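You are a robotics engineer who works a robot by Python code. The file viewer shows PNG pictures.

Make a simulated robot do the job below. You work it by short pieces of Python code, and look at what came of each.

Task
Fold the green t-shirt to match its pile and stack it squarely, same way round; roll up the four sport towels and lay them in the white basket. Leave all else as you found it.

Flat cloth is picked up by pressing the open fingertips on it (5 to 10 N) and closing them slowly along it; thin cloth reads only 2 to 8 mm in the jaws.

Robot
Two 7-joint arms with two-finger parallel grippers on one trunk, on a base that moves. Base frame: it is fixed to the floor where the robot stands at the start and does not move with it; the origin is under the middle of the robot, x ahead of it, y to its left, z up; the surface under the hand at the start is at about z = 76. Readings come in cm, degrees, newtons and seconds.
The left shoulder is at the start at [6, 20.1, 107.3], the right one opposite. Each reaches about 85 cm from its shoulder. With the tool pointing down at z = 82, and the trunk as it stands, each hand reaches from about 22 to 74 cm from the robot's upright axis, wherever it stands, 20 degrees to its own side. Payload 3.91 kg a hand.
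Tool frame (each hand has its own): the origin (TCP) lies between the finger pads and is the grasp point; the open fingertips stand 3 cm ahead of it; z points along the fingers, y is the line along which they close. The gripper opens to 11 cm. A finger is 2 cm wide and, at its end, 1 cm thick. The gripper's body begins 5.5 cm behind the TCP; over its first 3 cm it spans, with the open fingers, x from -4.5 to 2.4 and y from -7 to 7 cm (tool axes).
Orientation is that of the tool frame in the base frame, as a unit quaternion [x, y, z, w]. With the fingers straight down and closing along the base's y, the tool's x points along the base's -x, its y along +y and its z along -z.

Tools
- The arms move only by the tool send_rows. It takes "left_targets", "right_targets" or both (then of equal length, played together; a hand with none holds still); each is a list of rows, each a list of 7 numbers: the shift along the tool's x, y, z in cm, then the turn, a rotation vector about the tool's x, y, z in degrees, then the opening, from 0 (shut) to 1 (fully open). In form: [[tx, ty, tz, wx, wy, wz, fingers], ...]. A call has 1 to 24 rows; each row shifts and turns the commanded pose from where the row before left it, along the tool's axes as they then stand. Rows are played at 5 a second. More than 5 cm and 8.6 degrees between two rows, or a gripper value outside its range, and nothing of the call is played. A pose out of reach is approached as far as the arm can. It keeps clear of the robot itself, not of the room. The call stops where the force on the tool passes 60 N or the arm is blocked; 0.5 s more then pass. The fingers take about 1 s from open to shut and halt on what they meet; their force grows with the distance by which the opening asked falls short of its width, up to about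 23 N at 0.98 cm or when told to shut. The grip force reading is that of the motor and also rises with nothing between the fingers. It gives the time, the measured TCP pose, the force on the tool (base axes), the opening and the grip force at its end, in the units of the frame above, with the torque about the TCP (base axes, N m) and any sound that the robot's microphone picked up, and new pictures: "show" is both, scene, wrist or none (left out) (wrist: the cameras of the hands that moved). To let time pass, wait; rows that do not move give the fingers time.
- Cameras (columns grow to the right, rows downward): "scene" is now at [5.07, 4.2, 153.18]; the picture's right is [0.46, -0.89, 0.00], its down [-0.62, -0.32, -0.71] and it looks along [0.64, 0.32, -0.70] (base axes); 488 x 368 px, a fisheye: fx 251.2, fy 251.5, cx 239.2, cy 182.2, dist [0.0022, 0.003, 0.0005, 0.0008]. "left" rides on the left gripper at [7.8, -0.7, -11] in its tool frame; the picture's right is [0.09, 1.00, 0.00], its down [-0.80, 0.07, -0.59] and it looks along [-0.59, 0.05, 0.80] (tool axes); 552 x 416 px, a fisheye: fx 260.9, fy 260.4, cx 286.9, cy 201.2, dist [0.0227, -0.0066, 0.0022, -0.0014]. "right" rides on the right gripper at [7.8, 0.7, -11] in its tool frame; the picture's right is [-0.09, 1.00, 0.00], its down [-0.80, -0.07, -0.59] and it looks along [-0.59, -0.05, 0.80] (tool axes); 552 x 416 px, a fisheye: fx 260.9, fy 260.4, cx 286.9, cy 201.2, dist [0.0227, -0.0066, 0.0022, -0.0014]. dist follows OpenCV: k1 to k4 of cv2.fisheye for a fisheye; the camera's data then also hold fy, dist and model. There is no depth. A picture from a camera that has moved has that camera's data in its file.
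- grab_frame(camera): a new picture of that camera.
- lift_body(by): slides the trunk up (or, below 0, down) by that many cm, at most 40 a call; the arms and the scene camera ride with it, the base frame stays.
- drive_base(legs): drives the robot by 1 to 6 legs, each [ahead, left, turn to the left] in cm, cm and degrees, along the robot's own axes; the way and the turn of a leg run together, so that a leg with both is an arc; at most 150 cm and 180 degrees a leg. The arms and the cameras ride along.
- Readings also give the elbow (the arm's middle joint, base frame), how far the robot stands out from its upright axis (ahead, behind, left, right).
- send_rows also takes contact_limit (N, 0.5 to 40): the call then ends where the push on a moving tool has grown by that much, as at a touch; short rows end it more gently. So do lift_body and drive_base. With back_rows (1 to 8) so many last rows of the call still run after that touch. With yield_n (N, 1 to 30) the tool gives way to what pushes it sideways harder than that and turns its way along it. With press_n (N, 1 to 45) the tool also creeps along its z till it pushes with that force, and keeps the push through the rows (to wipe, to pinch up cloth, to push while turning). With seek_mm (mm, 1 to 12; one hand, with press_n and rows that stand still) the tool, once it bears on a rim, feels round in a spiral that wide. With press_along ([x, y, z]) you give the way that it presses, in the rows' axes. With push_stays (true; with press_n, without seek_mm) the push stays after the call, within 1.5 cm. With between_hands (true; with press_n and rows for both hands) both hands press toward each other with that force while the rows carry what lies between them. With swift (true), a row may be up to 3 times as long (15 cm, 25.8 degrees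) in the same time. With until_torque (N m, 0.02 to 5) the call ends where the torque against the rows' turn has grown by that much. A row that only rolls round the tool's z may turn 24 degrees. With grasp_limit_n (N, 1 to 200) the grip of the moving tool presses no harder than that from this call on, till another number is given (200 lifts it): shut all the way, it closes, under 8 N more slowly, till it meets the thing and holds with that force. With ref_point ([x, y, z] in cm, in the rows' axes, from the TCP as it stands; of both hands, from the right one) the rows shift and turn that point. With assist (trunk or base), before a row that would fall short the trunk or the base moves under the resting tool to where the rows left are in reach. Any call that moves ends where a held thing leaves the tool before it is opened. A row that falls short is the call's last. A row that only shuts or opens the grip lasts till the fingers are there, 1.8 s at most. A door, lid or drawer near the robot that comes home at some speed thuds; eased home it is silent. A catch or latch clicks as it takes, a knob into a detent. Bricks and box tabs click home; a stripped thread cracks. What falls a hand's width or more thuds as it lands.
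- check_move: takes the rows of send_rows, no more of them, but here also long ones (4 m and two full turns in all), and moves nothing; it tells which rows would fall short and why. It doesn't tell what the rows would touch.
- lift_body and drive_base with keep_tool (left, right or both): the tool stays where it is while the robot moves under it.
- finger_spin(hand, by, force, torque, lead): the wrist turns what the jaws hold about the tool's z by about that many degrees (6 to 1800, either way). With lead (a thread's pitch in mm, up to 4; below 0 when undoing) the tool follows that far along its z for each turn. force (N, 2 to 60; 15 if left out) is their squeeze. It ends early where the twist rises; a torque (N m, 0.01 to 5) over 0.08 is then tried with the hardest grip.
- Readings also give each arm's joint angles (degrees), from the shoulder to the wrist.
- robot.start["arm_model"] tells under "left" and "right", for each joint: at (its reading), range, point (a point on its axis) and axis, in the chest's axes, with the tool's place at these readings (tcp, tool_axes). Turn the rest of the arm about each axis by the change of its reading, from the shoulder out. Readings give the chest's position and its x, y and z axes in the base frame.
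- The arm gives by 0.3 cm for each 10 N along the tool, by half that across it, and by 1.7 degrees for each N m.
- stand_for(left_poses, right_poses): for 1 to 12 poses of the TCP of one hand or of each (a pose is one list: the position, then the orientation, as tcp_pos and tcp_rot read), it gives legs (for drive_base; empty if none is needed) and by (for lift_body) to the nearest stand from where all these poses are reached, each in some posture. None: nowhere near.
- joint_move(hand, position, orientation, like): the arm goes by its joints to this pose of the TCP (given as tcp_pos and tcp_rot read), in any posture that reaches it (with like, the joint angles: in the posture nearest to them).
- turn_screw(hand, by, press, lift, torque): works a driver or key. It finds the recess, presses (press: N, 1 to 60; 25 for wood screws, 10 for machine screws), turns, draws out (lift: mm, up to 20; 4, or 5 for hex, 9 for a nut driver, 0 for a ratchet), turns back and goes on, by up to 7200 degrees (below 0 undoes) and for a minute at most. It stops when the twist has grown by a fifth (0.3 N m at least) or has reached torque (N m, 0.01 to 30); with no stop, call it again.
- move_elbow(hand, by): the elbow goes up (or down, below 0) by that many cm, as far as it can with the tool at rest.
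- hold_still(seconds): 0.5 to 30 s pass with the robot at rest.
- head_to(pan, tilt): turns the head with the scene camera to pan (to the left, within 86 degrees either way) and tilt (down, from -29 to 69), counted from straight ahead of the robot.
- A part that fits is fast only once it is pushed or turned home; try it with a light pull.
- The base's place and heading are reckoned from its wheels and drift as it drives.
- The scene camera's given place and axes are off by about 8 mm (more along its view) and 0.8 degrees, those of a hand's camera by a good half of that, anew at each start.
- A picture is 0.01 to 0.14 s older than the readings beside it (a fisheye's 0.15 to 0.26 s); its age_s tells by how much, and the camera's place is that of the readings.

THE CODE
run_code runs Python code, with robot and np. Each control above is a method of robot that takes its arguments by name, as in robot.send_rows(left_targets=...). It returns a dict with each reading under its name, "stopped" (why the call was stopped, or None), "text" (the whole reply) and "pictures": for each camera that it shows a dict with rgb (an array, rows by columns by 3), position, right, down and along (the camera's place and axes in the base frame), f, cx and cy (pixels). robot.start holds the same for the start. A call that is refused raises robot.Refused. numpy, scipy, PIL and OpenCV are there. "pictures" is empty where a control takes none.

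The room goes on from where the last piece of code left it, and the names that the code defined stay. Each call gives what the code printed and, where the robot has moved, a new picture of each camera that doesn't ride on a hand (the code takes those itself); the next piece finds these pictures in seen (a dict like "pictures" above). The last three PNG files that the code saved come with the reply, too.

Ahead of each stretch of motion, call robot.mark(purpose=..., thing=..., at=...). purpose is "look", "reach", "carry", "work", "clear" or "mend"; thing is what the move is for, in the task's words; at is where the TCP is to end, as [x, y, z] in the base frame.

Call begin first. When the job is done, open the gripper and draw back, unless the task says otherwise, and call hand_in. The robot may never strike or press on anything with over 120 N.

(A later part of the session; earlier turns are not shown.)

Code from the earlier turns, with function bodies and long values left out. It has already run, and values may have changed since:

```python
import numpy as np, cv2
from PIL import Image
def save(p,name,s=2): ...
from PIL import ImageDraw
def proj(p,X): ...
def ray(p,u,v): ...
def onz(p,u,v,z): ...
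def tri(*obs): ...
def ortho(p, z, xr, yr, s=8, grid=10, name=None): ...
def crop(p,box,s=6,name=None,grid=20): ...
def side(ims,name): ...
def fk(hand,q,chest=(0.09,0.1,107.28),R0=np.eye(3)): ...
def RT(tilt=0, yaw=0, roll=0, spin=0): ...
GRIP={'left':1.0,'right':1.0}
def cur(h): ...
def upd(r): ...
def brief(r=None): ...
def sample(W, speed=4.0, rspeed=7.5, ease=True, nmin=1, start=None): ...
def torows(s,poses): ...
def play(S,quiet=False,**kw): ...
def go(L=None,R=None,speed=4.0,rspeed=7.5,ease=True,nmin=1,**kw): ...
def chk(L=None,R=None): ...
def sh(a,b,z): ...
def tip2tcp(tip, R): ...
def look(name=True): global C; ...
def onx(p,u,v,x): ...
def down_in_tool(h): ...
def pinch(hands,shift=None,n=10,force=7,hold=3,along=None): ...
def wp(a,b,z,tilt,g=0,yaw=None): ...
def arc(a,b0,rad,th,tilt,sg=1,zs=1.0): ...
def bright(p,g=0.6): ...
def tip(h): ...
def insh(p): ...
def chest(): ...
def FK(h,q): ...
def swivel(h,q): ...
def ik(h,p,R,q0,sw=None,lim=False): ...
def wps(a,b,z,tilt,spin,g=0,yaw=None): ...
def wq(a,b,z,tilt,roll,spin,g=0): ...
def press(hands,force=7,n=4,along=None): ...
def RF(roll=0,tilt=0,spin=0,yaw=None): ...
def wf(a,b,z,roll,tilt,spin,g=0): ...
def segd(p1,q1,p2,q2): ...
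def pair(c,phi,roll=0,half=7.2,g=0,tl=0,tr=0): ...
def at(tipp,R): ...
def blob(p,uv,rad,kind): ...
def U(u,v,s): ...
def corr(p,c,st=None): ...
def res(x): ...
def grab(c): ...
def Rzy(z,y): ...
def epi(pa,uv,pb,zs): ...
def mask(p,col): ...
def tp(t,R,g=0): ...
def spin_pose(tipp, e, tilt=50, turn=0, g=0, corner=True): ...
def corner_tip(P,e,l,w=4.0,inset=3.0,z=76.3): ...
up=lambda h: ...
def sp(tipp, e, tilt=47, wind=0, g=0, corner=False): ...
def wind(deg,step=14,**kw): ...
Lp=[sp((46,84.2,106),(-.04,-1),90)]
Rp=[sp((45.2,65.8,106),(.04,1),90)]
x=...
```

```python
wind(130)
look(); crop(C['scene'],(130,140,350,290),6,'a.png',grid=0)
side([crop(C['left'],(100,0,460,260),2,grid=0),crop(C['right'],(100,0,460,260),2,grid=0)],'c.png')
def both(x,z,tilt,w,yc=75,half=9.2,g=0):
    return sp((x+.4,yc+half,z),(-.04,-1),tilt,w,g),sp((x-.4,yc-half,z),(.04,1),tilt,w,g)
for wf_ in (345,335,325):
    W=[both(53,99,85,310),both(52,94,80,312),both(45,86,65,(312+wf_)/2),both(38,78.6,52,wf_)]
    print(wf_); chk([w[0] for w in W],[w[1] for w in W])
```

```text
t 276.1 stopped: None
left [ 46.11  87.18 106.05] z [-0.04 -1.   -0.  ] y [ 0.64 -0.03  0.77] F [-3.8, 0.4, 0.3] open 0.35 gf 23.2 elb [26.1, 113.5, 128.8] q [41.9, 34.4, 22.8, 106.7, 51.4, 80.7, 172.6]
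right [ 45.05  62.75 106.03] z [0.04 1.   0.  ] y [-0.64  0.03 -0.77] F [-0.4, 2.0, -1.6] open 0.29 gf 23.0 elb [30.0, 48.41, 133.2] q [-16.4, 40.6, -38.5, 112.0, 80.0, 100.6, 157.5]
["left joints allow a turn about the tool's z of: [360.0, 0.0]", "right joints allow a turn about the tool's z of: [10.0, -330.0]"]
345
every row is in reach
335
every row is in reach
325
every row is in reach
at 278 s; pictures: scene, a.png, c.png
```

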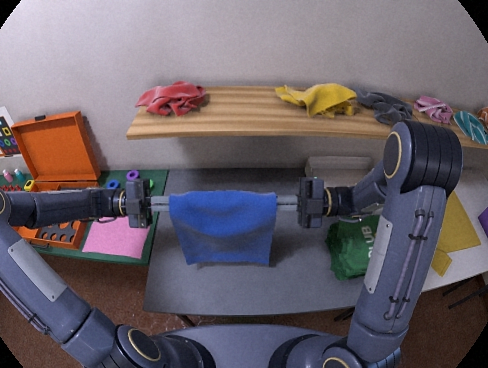

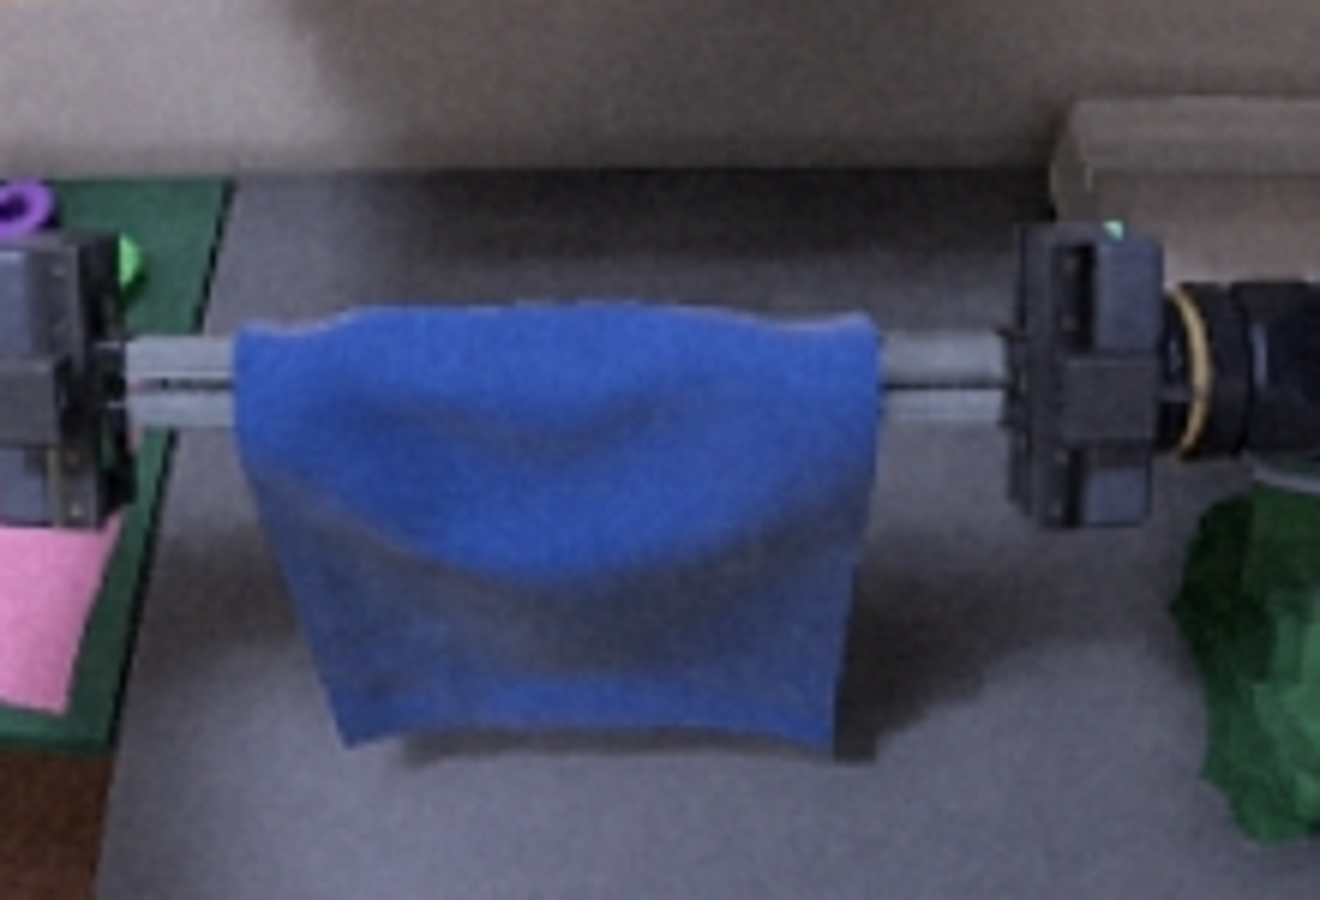

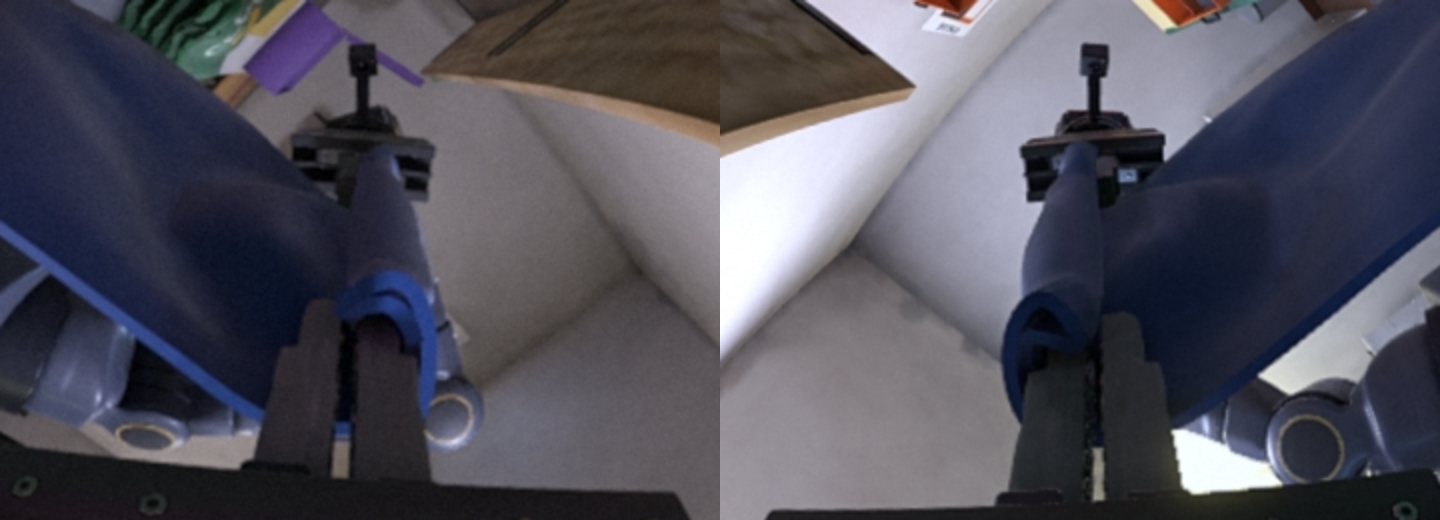

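```python
import time
brief()
look()
side([C['left']['rgb'],C['right']['rgb']],'/tmp/a0.png') if False else None
```

```text
t 276.1 stopped: None
left [ 46.11  87.18 106.05] z [-0.04 -1.   -0.  ] y [ 0.64 -0.03  0.77] F [-3.8, 0.4, 0.3] open 0.35 gf 23.2 elb [26.1, 113.5, 128.8] q [41.9, 34.4, 22.8, 106.7, 51.4, 80.7, 172.6]
right [ 45.05  62.75 106.03] z [0.04 1.   0.  ] y [-0.64  0.03 -0.77] F [-0.4, 2.0, -1.6] open 0.29 gf 23.0 elb [30.0, 48.41, 133.2] q [-16.4, 40.6, -38.5, 112.0, 80.0, 100.6, 157.5]
["left joints allow a turn about the tool's z of: [360.0, 0.0]", "right joints allow a turn about the tool's z of: [10.0, -330.0]"]
at 278 s; pictures: none, as the robot has not moved
```

```python
save(C['scene'],'/tmp/b_s.png',2); save(C['left'],'/tmp/b_l.png',2); save(C['right'],'/tmp/b_r.png',2)
```

```text
at 278 s; pictures: b_s.png, b_l.png, b_r.png
```

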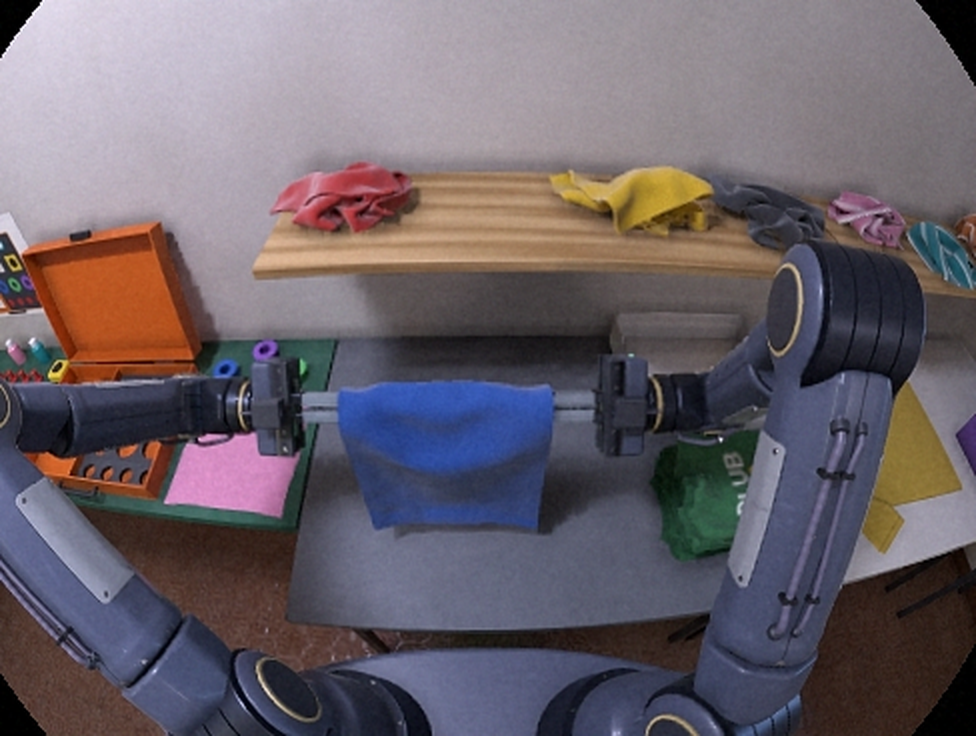

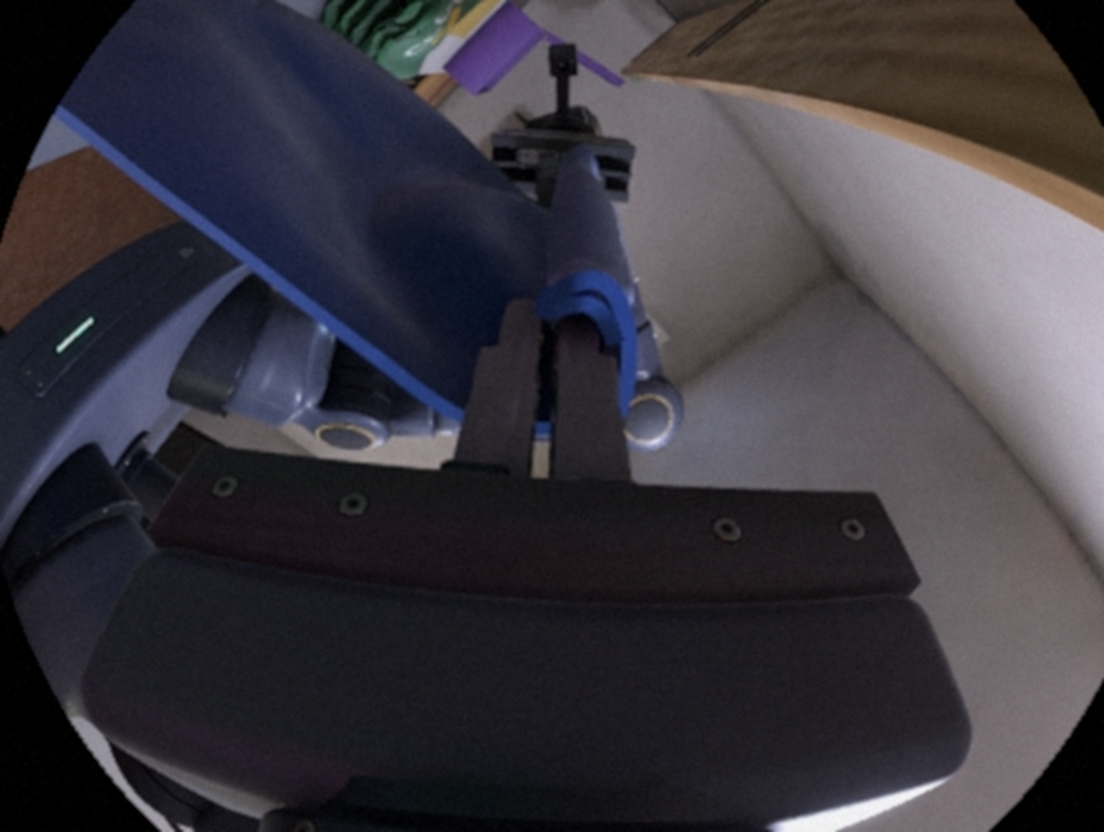

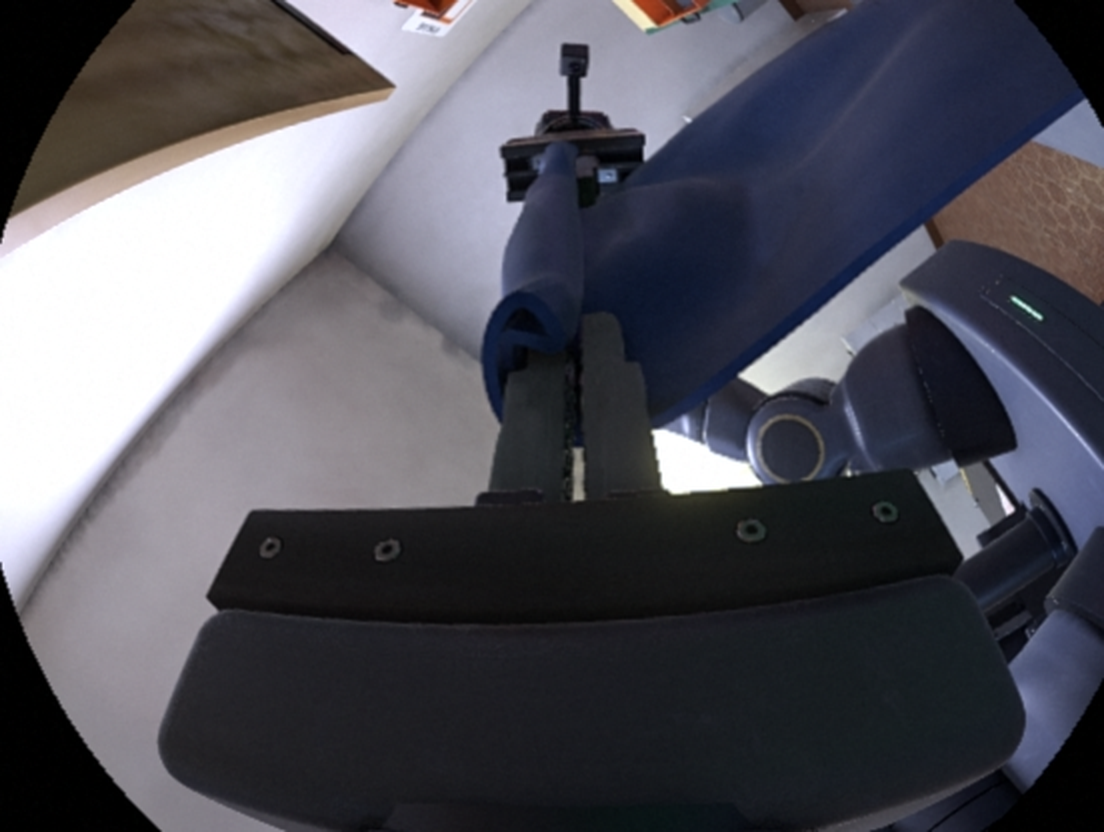

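```python
wf_=340
W=[both(53,99,85,310),both(52,94,80,312),both(45,86,65,(312+wf_)/2),both(38,78.6,52,wf_)]
r=chk([w[0] for w in W],[w[1] for w in W])
if 'short' not in r['text'] or 'no row' in r['text'].lower():
    pass
```

```text
every row is in reach
at 278 s; pictures: scene
```

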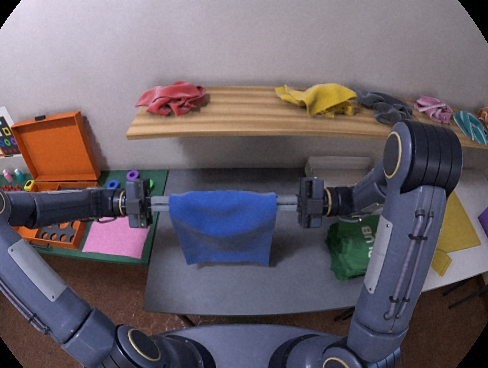

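```python
robot.mark(purpose='work',thing='blue sport towel',at=[38,75,80])
go([w[0] for w in W],[w[1] for w in W],speed=2.8)
look(); save(C['scene'],'/tmp/c_s.png',2); save(C['left'],'/tmp/c_l.png',2); save(C['right'],'/tmp/c_r.png',2)
```

```text
t 281.1 stopped: None
left [38.31 86.36 80.42] z [-0.03 -0.79 -0.61] y [ 0.93 -0.25  0.27] F [-2.5, -4.2, 0.2] open 0.32 gf 22.9 elb [36.2, 107.4, 123.8] q [20.4, 51.0, -10.1, 119.7, 58.3, 43.8, 167.2]
right [37.44 63.63 80.35] z [ 0.03  0.79 -0.61] y [-0.95 -0.17 -0.27] F [0.6, 6.3, 0.7] open 0.26 gf 23.2 elb [38.7, 57.1, 122.4] q [-20.5, 68.4, -42.0, 122.4, 92.4, 71.2, 156.7]
["left joints allow a turn about the tool's z of: [360.0, -10.0]", "right joints allow a turn about the tool's z of: [10.0, -330.0]"]
at 281 s; pictures: scene, c_s.png, c_l.png, c_r.png
```

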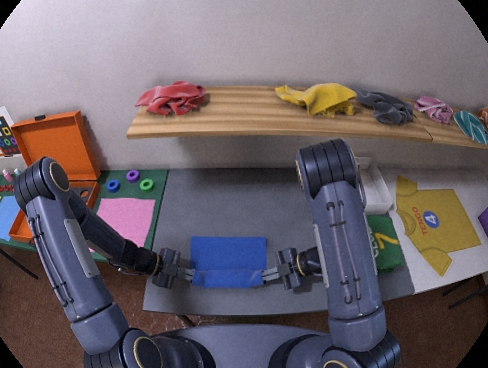

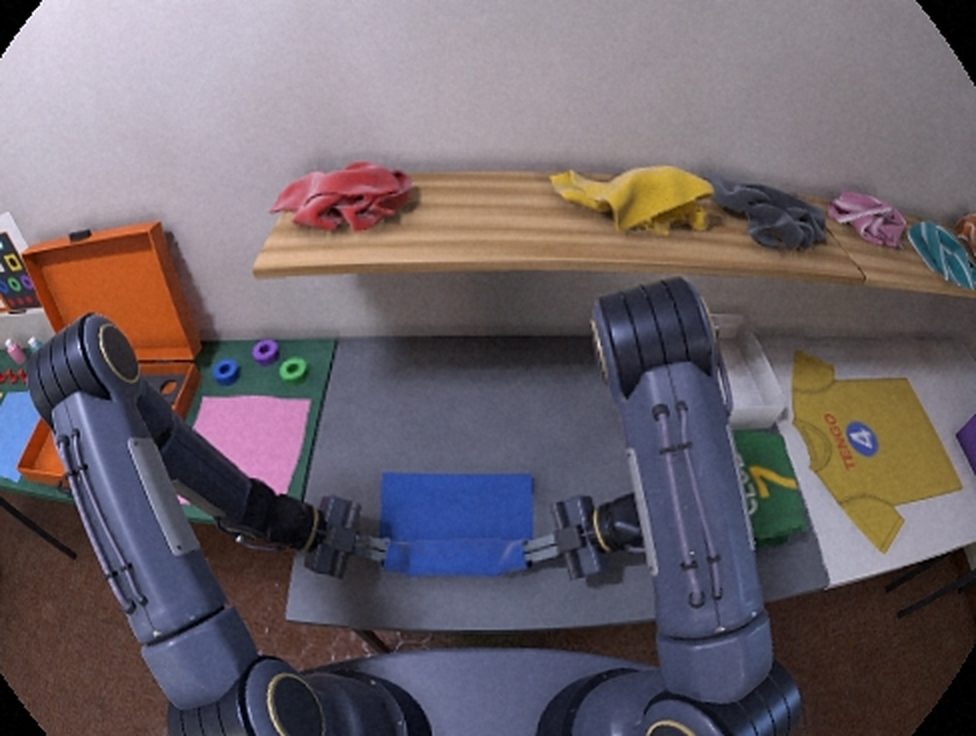

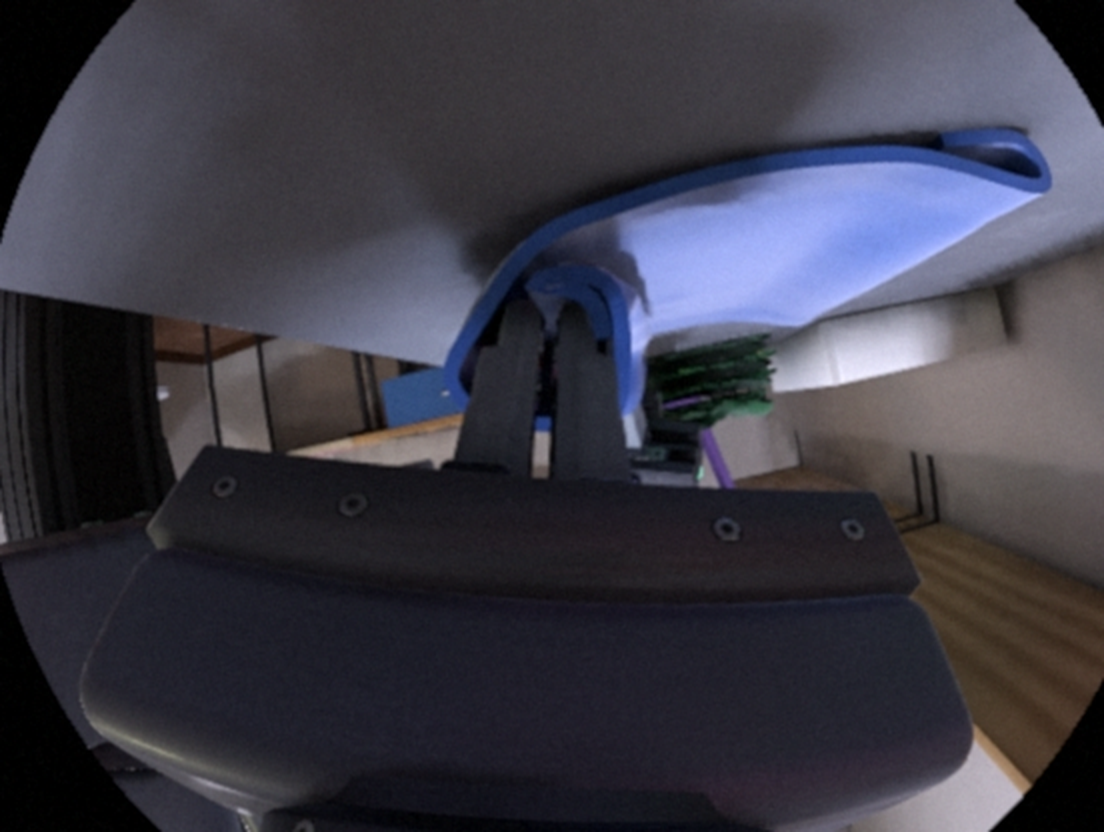

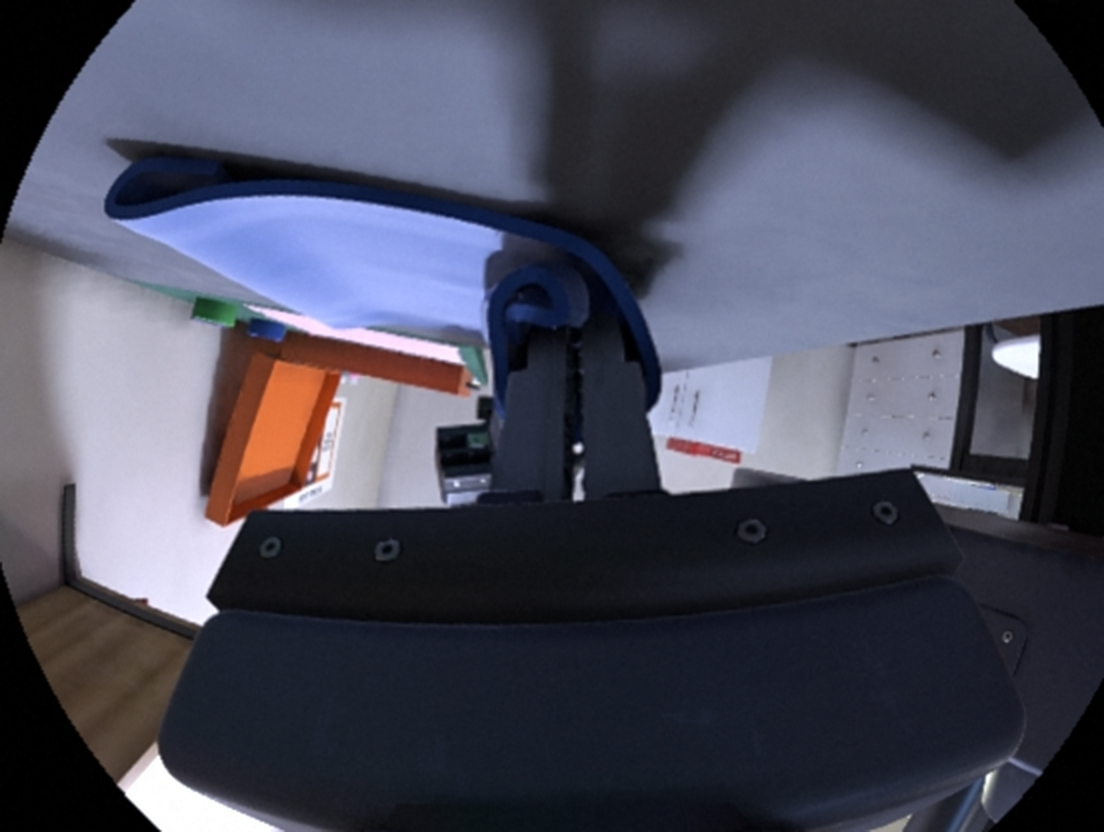

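```python
ortho(C['scene'],77,(24,66),(52,98),s=16,grid=5,name='/tmp/d_o.png')
L,Rr=C['left'],C['right']
print('L fold',onz(L,1048/2,165/2,76.8),'hem',onz(L,945/2,135/2,76.2))
print('R fold',onz(Rr,106/2,200/2,77.2),'hem',onz(Rr,222/2,165/2,76.3))
for x in (33,32):
    W=[both(35.5,81,54,340,half=8.9),both(x,78.6,52,340,half=8.9)]
    chk([w[0] for w in W],[w[1] for w in W])
```

```text
L fold [54.45 86.92 76.8 ] hem [49.77 88.18 76.2 ]
R fold [52.63 61.88 77.2 ] hem [47.63 60.89 76.3 ]
every row is in reach
every row is in reach
at 281 s; pictures: scene, d_o.png
```

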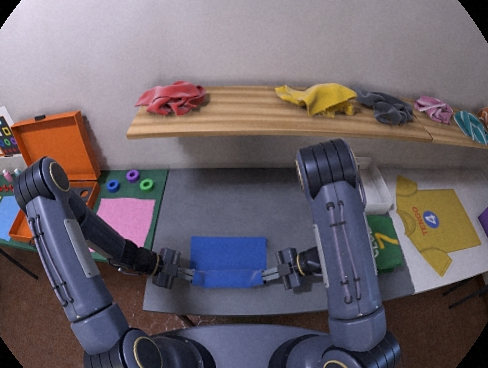

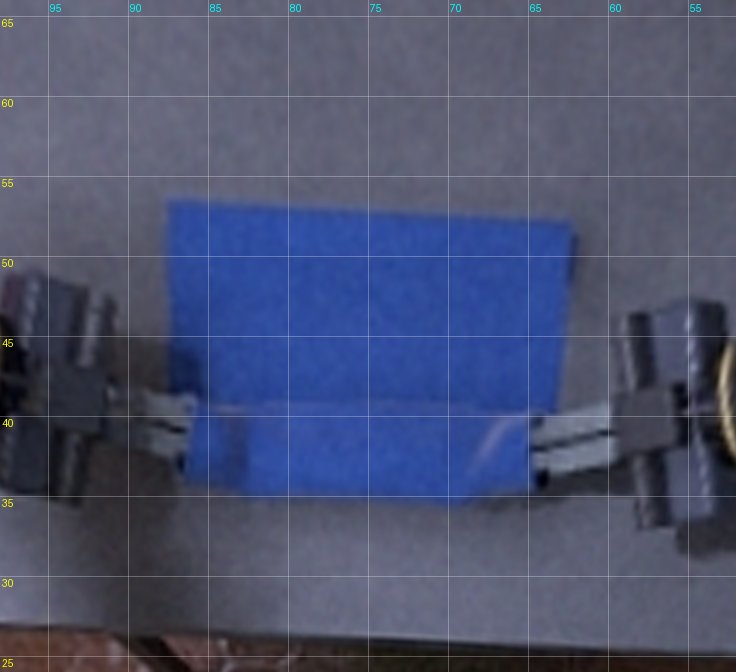

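```python
W1=[both(44,88,58,333,half=8.9),both(53,98,66,322,half=9.0),both(55,101.5,68,320,half=9.0)]
chk([w[0] for w in W1],[w[1] for w in W1])
robot.mark(purpose='mend',thing='blue sport towel',at=[55,75,102])
go([w[0] for w in W1],[w[1] for w in W1],speed=2.8)
look()
side([Image.fromarray(C[c]['rgb']).resize((736,555)) for c in ('left','right')],'/tmp/e_lr.png')
crop(C['scene'],(150,130,330,300),5,'/tmp/e_s.png')
```

```text
left hand would fall short: row 2, 3 (row 2: joint 6, 7 at its end (1 is at the shoulder); short by 1.1 cm and 1.0 degrees; another posture of the arm reaches the last pose; with assist the robot looks for a place from which the rows are in reach)
right hand would fall short: row 2, 3 (row 2: joint 7 at its end (1 is at the shoulder); short by 7.0 cm and 7.0 degrees; another posture of the arm reaches the last pose; with assist the robot looks for a place from which the rows are in reach)
t 283.3 stopped: None
left [50.46 86.71 95.52] z [-0.03 -0.89 -0.46] y [ 0.82 -0.28  0.49] F [-3.5, -1.3, -0.2] open 0.35 gf 23.2 elb [36.6, 90.7, 128.9] q [-17.6, 53.2, -55.0, 99.8, 73.4, 94.0, 172.6]
right [47.59 63.49 94.06] z [ 0.04  0.87 -0.48] y [-0.86 -0.22 -0.47] F [0.1, 3.5, -0.6] open 0.26 gf 23.2 elb [34.2, 62.5, 127.2] q [-35.3, 63.4, -63.7, 108.3, 88.6, 95.7, 172.5]
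['right hand out of reach, approached as far as the arm can: row 8 (row 8: joint 7 at its end (1 is at the shoulder); short by 2.2 cm and 2.0 degrees)', "left joints allow a turn about the tool's z of: [360.0, 0.0]", "right joints allow a turn about the tool's z of: [0.0, -340.0]"]
at 285 s; pictures: scene, e_lr.png, e_s.png
```

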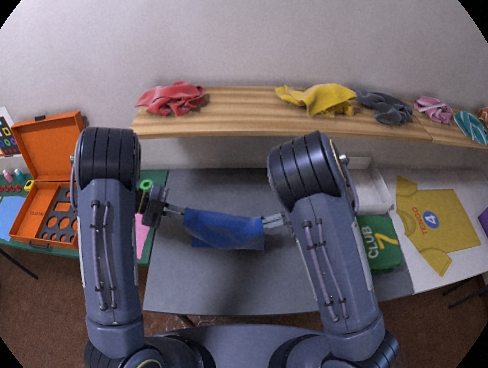

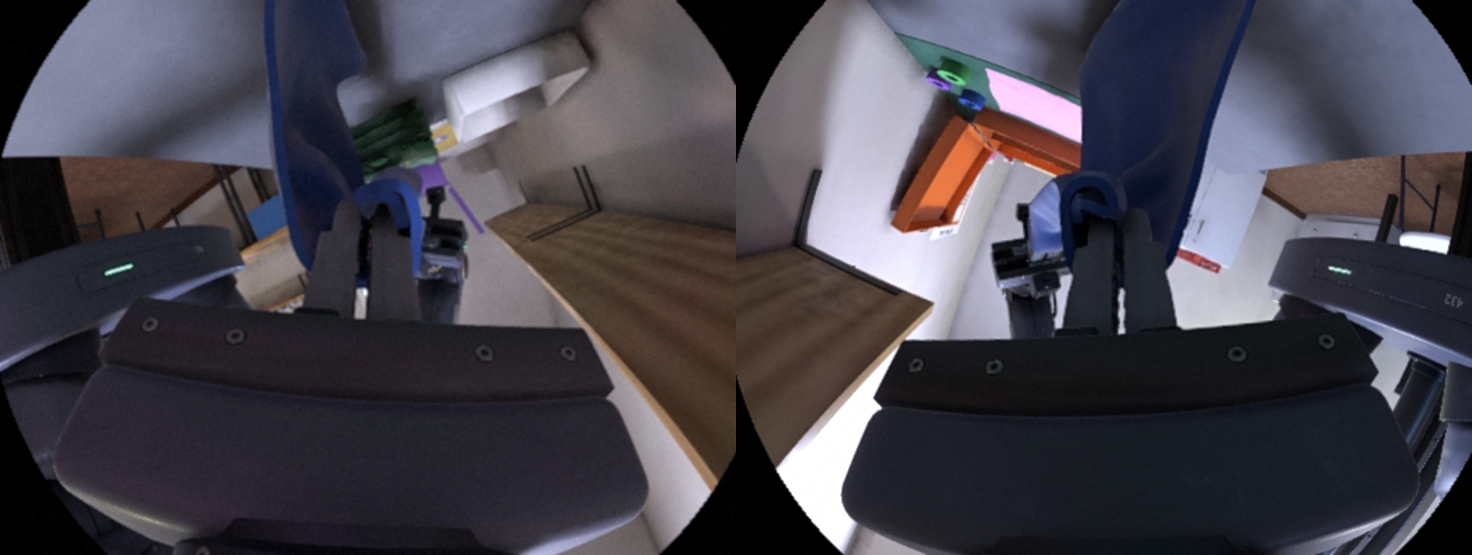

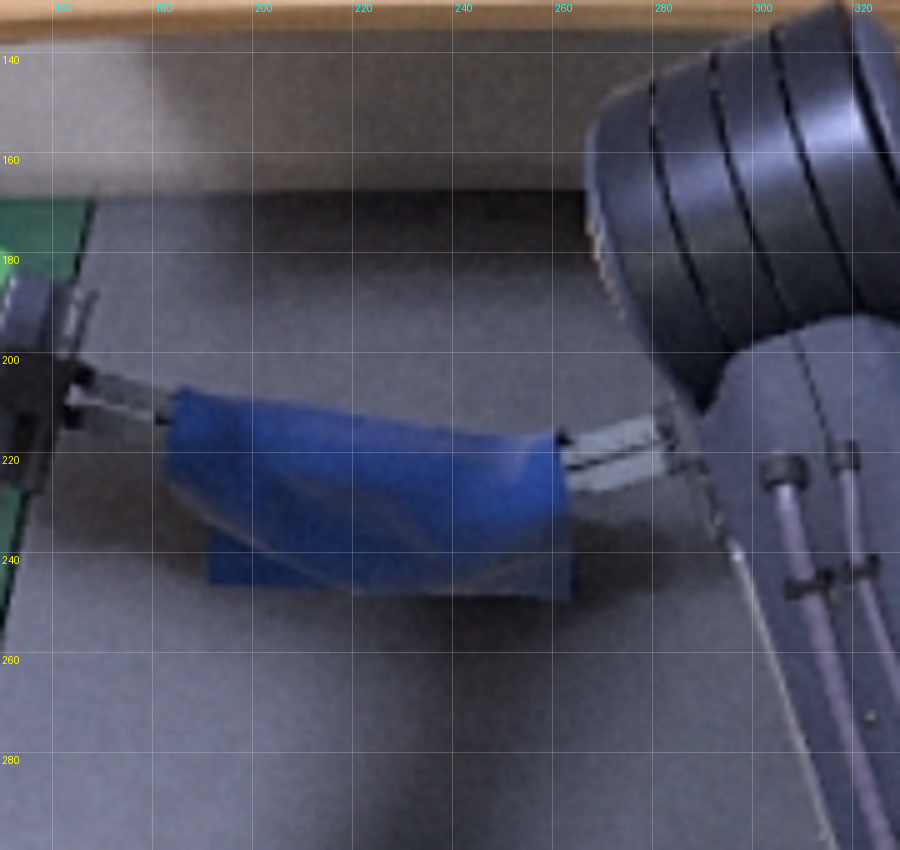

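```python
def cgo(L=None,R=None,**kw):
    a={}
    if L: a['left_targets']=torows(cur('left'),[(np.array(p,float),Q,g) for p,Q,g in L])
    if R: a['right_targets']=torows(cur('right'),[(np.array(p,float),Q,g) for p,Q,g in R])
    r=robot.check_move(**a)
    if not r['text'].startswith('every row is in reach'):
        print('NOT MOVED:',r['text']); raise RuntimeError('reach')
    return go(L,R,**kw)
def bgo(W,**kw): return cgo([w[0] for w in W],[w[1] for w in W],**kw)
def bchk(W): return chk([w[0] for w in W],[w[1] for w in W])
for tl,w in ((80,308),(75,306),(85,308),(72,304)):
    W1=[both(52,97,(tl+62)/2,(w+318)/2,half=9.1),both(55,101.5,tl,w,half=9.2)]
    W2=[both(52,98.2,tl,w),both(48,94,tl-5,w+4),both(43,86,62,325,half=9),both(37.5,78.6,52,340,half=8.8)]
    print(tl,w); bchk(W1+W2)
```

```text
80 308
every row is in reach
75 306
every row is in reach
85 308
every row is in reach
72 304
every row is in reach
at 285 s; pictures: scene
```

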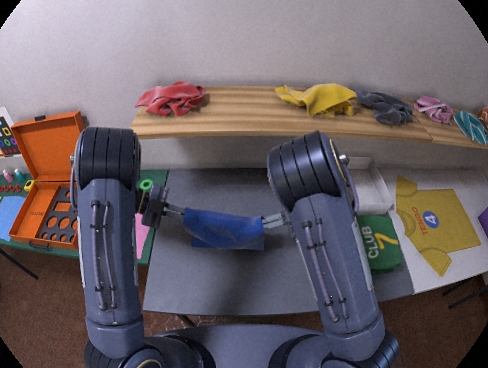

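```python
tl,w=85,308
W1=[both(51.5,97,(tl+62)/2,(w+318)/2,half=9.1),both(54,101,tl,w,half=9.3)]
bgo(W1,speed=2.5)
look()
side([Image.fromarray(C[c]['rgb']).resize((736,555)) for c in ('left','right')],'/tmp/f_lr.png')
crop(C['scene'],(150,130,330,300),5,'/tmp/f_s.png')
```

```text
t 286.2 stopped: None
left [ 54.47  87.3  101.22] z [-0.04 -1.   -0.09] y [ 0.61 -0.09  0.79] F [-4.1, -0.4, -0.1] open 0.32 gf 23.1 elb [37.3, 98.7, 127.2] q [-0.1, 50.5, -34.0, 87.9, 74.6, 103.8, 162.8]
right [ 53.44  62.69 101.28] z [ 0.04  1.   -0.09] y [-0.61 -0.05 -0.79] F [-1.0, 2.8, -1.3] open 0.26 gf 22.8 elb [35.5, 51.0, 128.0] q [-14.9, 54.1, -39.6, 93.4, 85.5, 100.6, 161.7]
["left joints allow a turn about the tool's z of: [360.0, -10.0]", "right joints allow a turn about the tool's z of: [10.0, -330.0]"]
at 287 s; pictures: scene, f_lr.png, f_s.png
```

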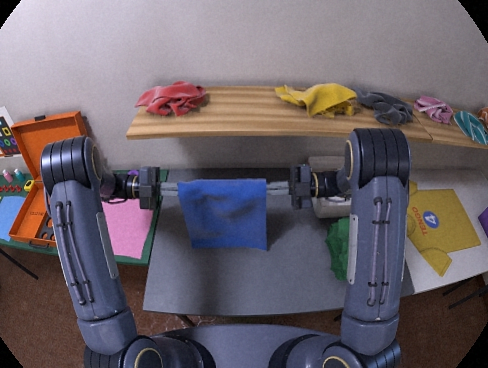

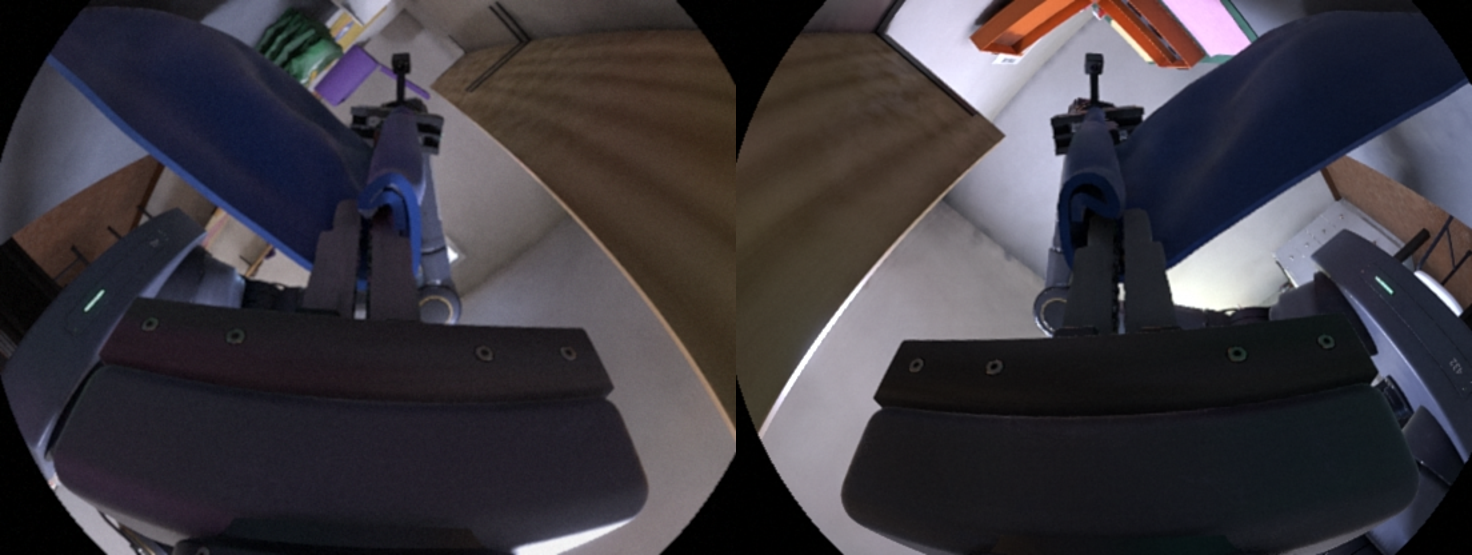

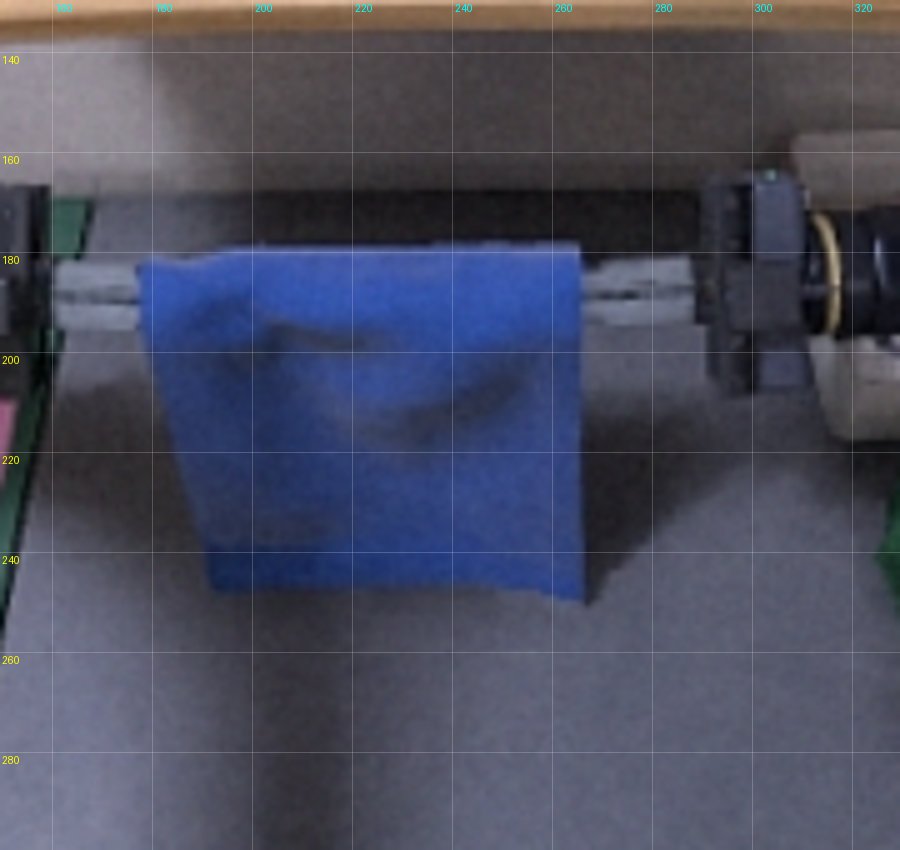

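```python
W1=[both(56.5,102.4,88,306,half=9.3)]
W2=[both(53,100.8,86,307),both(48,97,80,310),both(40,87,63,325,half=9),both(32.5,78.6,52,340,half=8.8)]
bchk(W1+W2)
bgo(W1,speed=1.2)
time.sleep(2.5)
look()
p=C['scene']
m=mask(p,'blue'); 
for u in (195,230,262):
    v=np.where(m[170:270,u])[0].max()+170; print(u,v,onz(p,u,v,76.3),onz(p,u,v,77.5))
side([Image.fromarray(C[c]['rgb']).resize((736,555)) for c in ('left','right')],'/tmp/g_lr.png')
crop(C['scene'],(150,130,330,300),5,'/tmp/g_s.png')
```

```text
every row is in reach
t 288.5 stopped: None
left [ 56.98  87.32 102.47] z [-0.03 -1.   -0.04] y [ 0.59 -0.05  0.81] F [-3.9, -0.4, 0.0] open 0.32 gf 23.1 elb [37.6, 100.2, 126.2] q [3.6, 51.3, -28.0, 82.0, 75.5, 103.7, 166.2]
right [ 56.09  62.64 102.49] z [ 0.04  1.   -0.04] y [-0.59 -0.01 -0.81] F [-0.8, 2.9, -1.5] open 0.26 gf 22.6 elb [36.1, 49.3, 127.1] q [-10.8, 54.7, -33.9, 86.8, 85.7, 100.3, 165.0]
["left joints allow a turn about the tool's z of: [350.0, 0.0]", "right joints allow a turn about the tool's z of: [0.0, -340.0]"]
195 240 [52.24 86.11 76.3 ] [51.58 85.9  77.5 ]
230 237 [53.02 74.13 76.3 ] [52.34 74.11 77.5 ]
262 240 [51.24 63.37 76.3 ] [50.6  63.52 77.5 ]
at 291 s; pictures: scene, g_lr.png, g_s.png
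```

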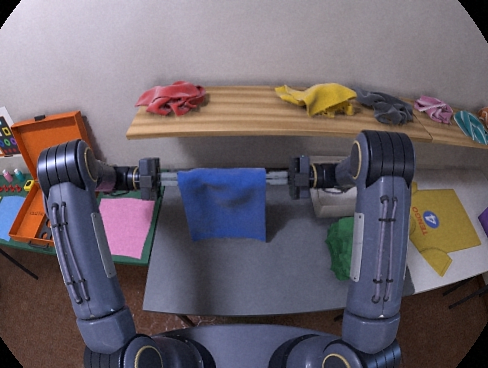

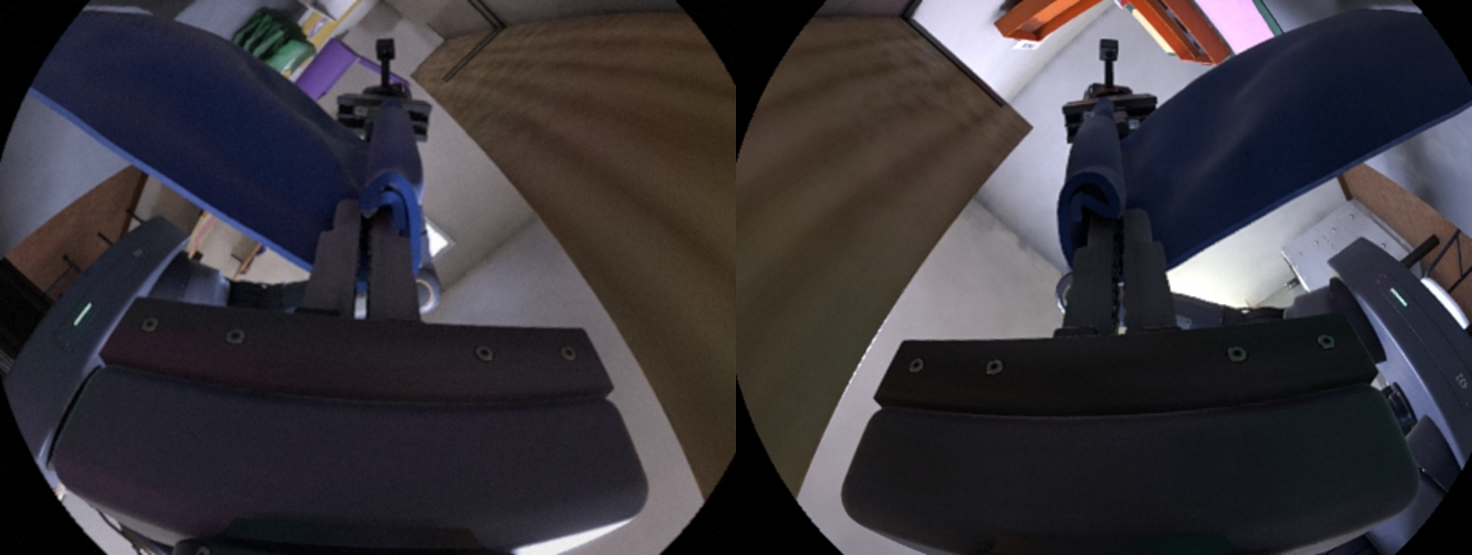

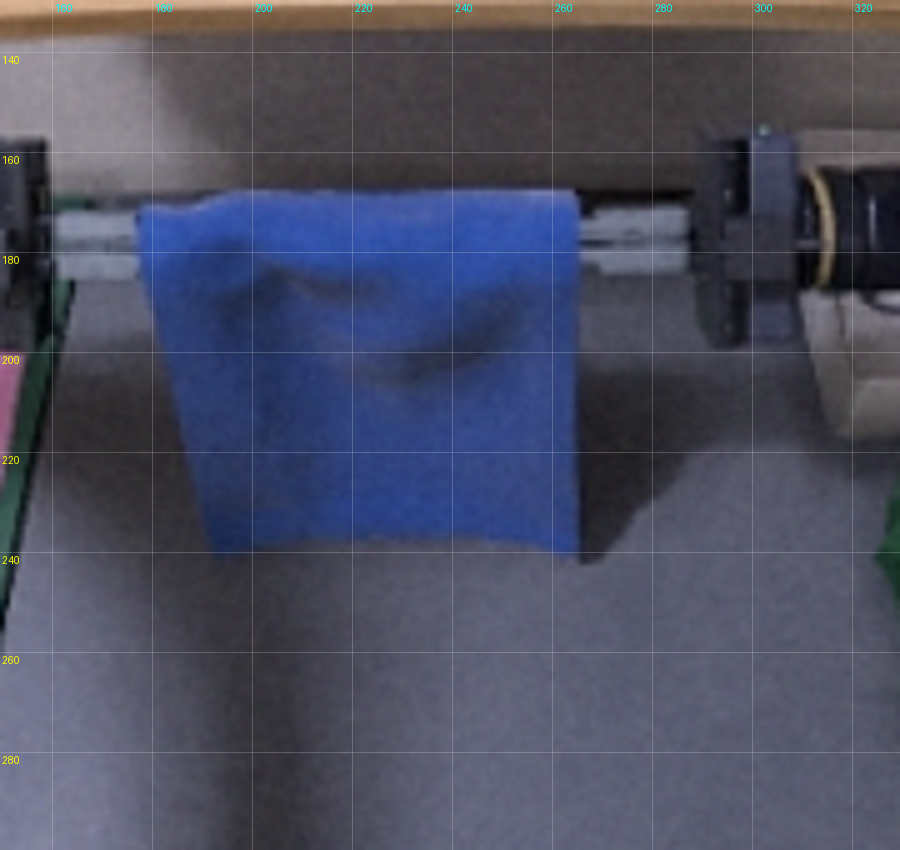

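```python
def chain_sim(rows,mu=0.5,c=1.9,kink=35,L=25.6,n=15,damp=1.0,T_extra=0.6,z0=102.4,x0=54.9):
    # 2D chain, cm; rows: list of (x,z) of the hanging point at 0.2 s steps
    g=981.; ds=L/n; B=g*c**3   # per unit mass/length
    m=ds; dt=1/1500
    th0=np.zeros(n-1); th0[-3]=np.radians(kink*.6); th0[-2]=np.radians(kink*.4)
    X=np.stack([np.full(n+1,x0),z0-ds*np.arange(n+1)],1); V=np.zeros_like(X)
    ts=np.r_[0,.2*np.arange(1,len(rows)+1)]; P=np.array([(x0,z0)]+list(rows),float)
    top=np.array([x0,z0]); tv=np.zeros(2); out=[]
    t=-1.2
    while t<ts[-1]+T_extra:
        aim=np.array([np.interp(t,ts,P[:,0]),np.interp(t,ts,P[:,1])])
        w=14.; tv+=dt*(w*w*(aim-top)-2*w*tv); top=top+dt*tv
        d=np.diff(X,axis=0); l=np.linalg.norm(d,axis=1); a=np.arctan2(d[:,1],d[:,0])
        th=(np.diff(a)+np.pi)%(2*np.pi)-np.pi
        M=B/ds*(th+th0)
        nrm=np.stack([-d[:,1],d[:,0]],1)/(l**2)[:,None]
        tq=np.zeros(n); tq[:-1]+=M; tq[1:]-=M
        F=np.zeros_like(X); F[1:]+=tq[:,None]*nrm; F[:-1]-=tq[:,None]*nrm
        k=1.2e6*m*.4; u=d/l[:,None]; dv=(np.diff(V,axis=0)*u).sum(1)
        f=(k*(l-ds)+100*dv)[:,None]*u; F[:-1]+=f; F[1:]-=f
        F[:,1]-=g*m; F-=m*V*(8 if t<0 else damp)
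        V+=dt*F/m
        pen=(X[:,1]+dt*V[:,1])<76.2
        dvn=np.where(pen,np.maximum(0,(76.2-X[:,1])/dt*.3-V[:,1]),0); V[:,1]+=dvn
        V[:,0]-=np.sign(V[:,0])*np.minimum(abs(V[:,0]),mu*dvn)
        X+=dt*V; X[0]=top; V[0]=tv; t+=dt
        if t>=0 and int(t/dt)%150==0: out.append(X.copy())
    return out
def drawsims(sims,name,xr=(25,65),zr=(75,105),s=7,cols=4):
    w=int((xr[1]-xr[0])*s); h=int((zr[1]-zr[0])*s); I=Image.new('RGB',(w*cols,h*int(np.ceil(len(sims)/cols))),'white'); D=ImageDraw.Draw(I)
    for i,(lab,o) in enumerate(sims):
        ox,oy=(i%cols)*w,(i//cols)*h; D.text((ox+3,oy+3),lab,fill='black'); D.rectangle([ox,oy,ox+w,oy+h],outline='gray')
        for j,X in enumerate(o):
            D.line([(ox+(x-xr[0])*s,oy+(zr[1]-z)*s) for x,z in X],fill='red' if j==len(o)-1 else (120,120,255),width=2 if j==len(o)-1 else 1)
    I.save(name)
paths={'plain':[(50.2,101.4),(45.5,100.2),(41.2,98),(37.5,94.8),(34.5,91),(32.3,86.7),(30.6,82.3),(29.4,78.6)],
'swift':[(47,101.3),(40,97.5),(35.5,92),(32.3,86.7),(30.6,82.3),(29.4,78.6)],
'swing':[(51,103),(47.5,103),(51,103),(55,103),(51,101.5),(46.5,98.6),(42.5,95),(39,91),(36.3,87),(34,82.6),(32.4,78.6)]}
t0=time.time(); sims=[]
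for k_,pth in paths.items():
    for mu,kink in ((.3,35),(.6,35),(.3,55),(.6,55)):
        sims.append((f'{k_} mu{mu} k{kink}',chain_sim(pth,mu=mu,kink=kink)))
drawsims(sims,'/tmp/sim1.png'); print(time.time()-t0)
```

```text
4.235738039016724
at 291 s; pictures: sim1.png
```

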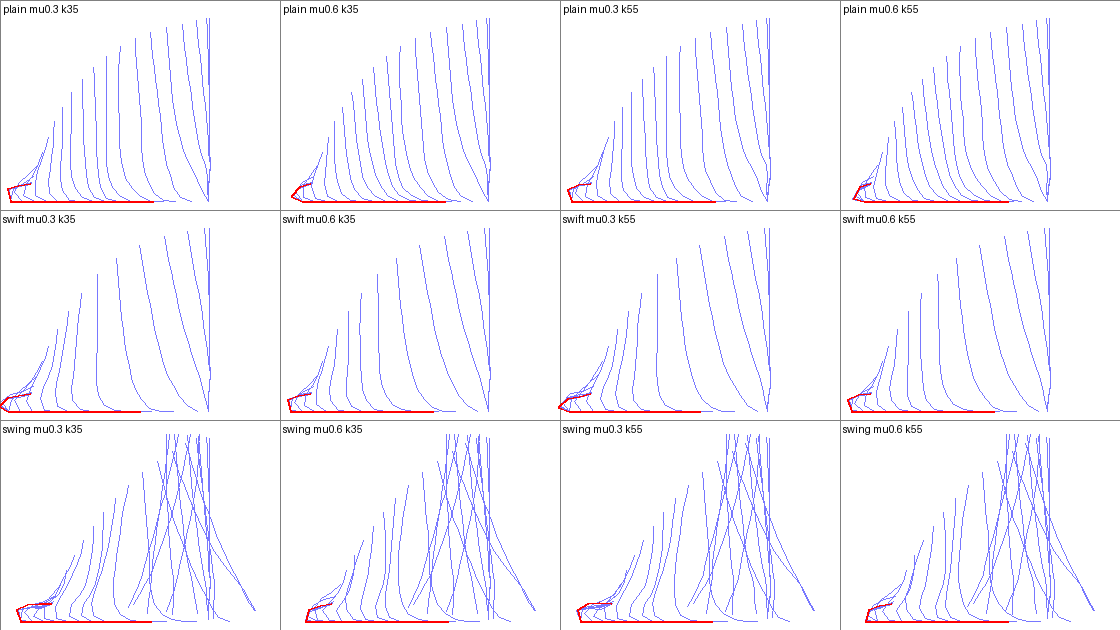

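```python
paths={'diag':[(50.4,100.6),(46.2,98.1),(42.9,94.4),(40,90.4),(37,86.5),(34,82.6),(31,78.6)],
'swift':[(47.5,100),(42.5,94.5),(39,89.5),(36,85.5),(33.3,82),(31,78.6)],
'fwd':[(57.5,102.6),(53,101.8),(48.6,99.8),(45,96.3),(41.8,92.5),(38.8,88.6),(36,84.7),(33.5,81.3),(31.5,78.6)],
'swing':[(51,103),(50,103),(54.5,103),(55,103),(51,101),(46.8,98.3),(43.3,94.7),(40.3,90.8),(37.3,86.8),(34.6,82.6),(32.4,78.6)]}
sims=[]
for k_,pth in paths.items():
    for mu,kink,c in ((.3,50,2.8),(.6,50,2.8),(.3,75,2.8),(.6,75,2.4)):
        sims.append((f'{k_} mu{mu} k{kink}',chain_sim(pth,mu=mu,kink=kink,c=c,L=26.0,damp=2.)))
drawsims(sims,'/tmp/sim2.png')
```

```text
at 291 s; pictures: sim2.png
```

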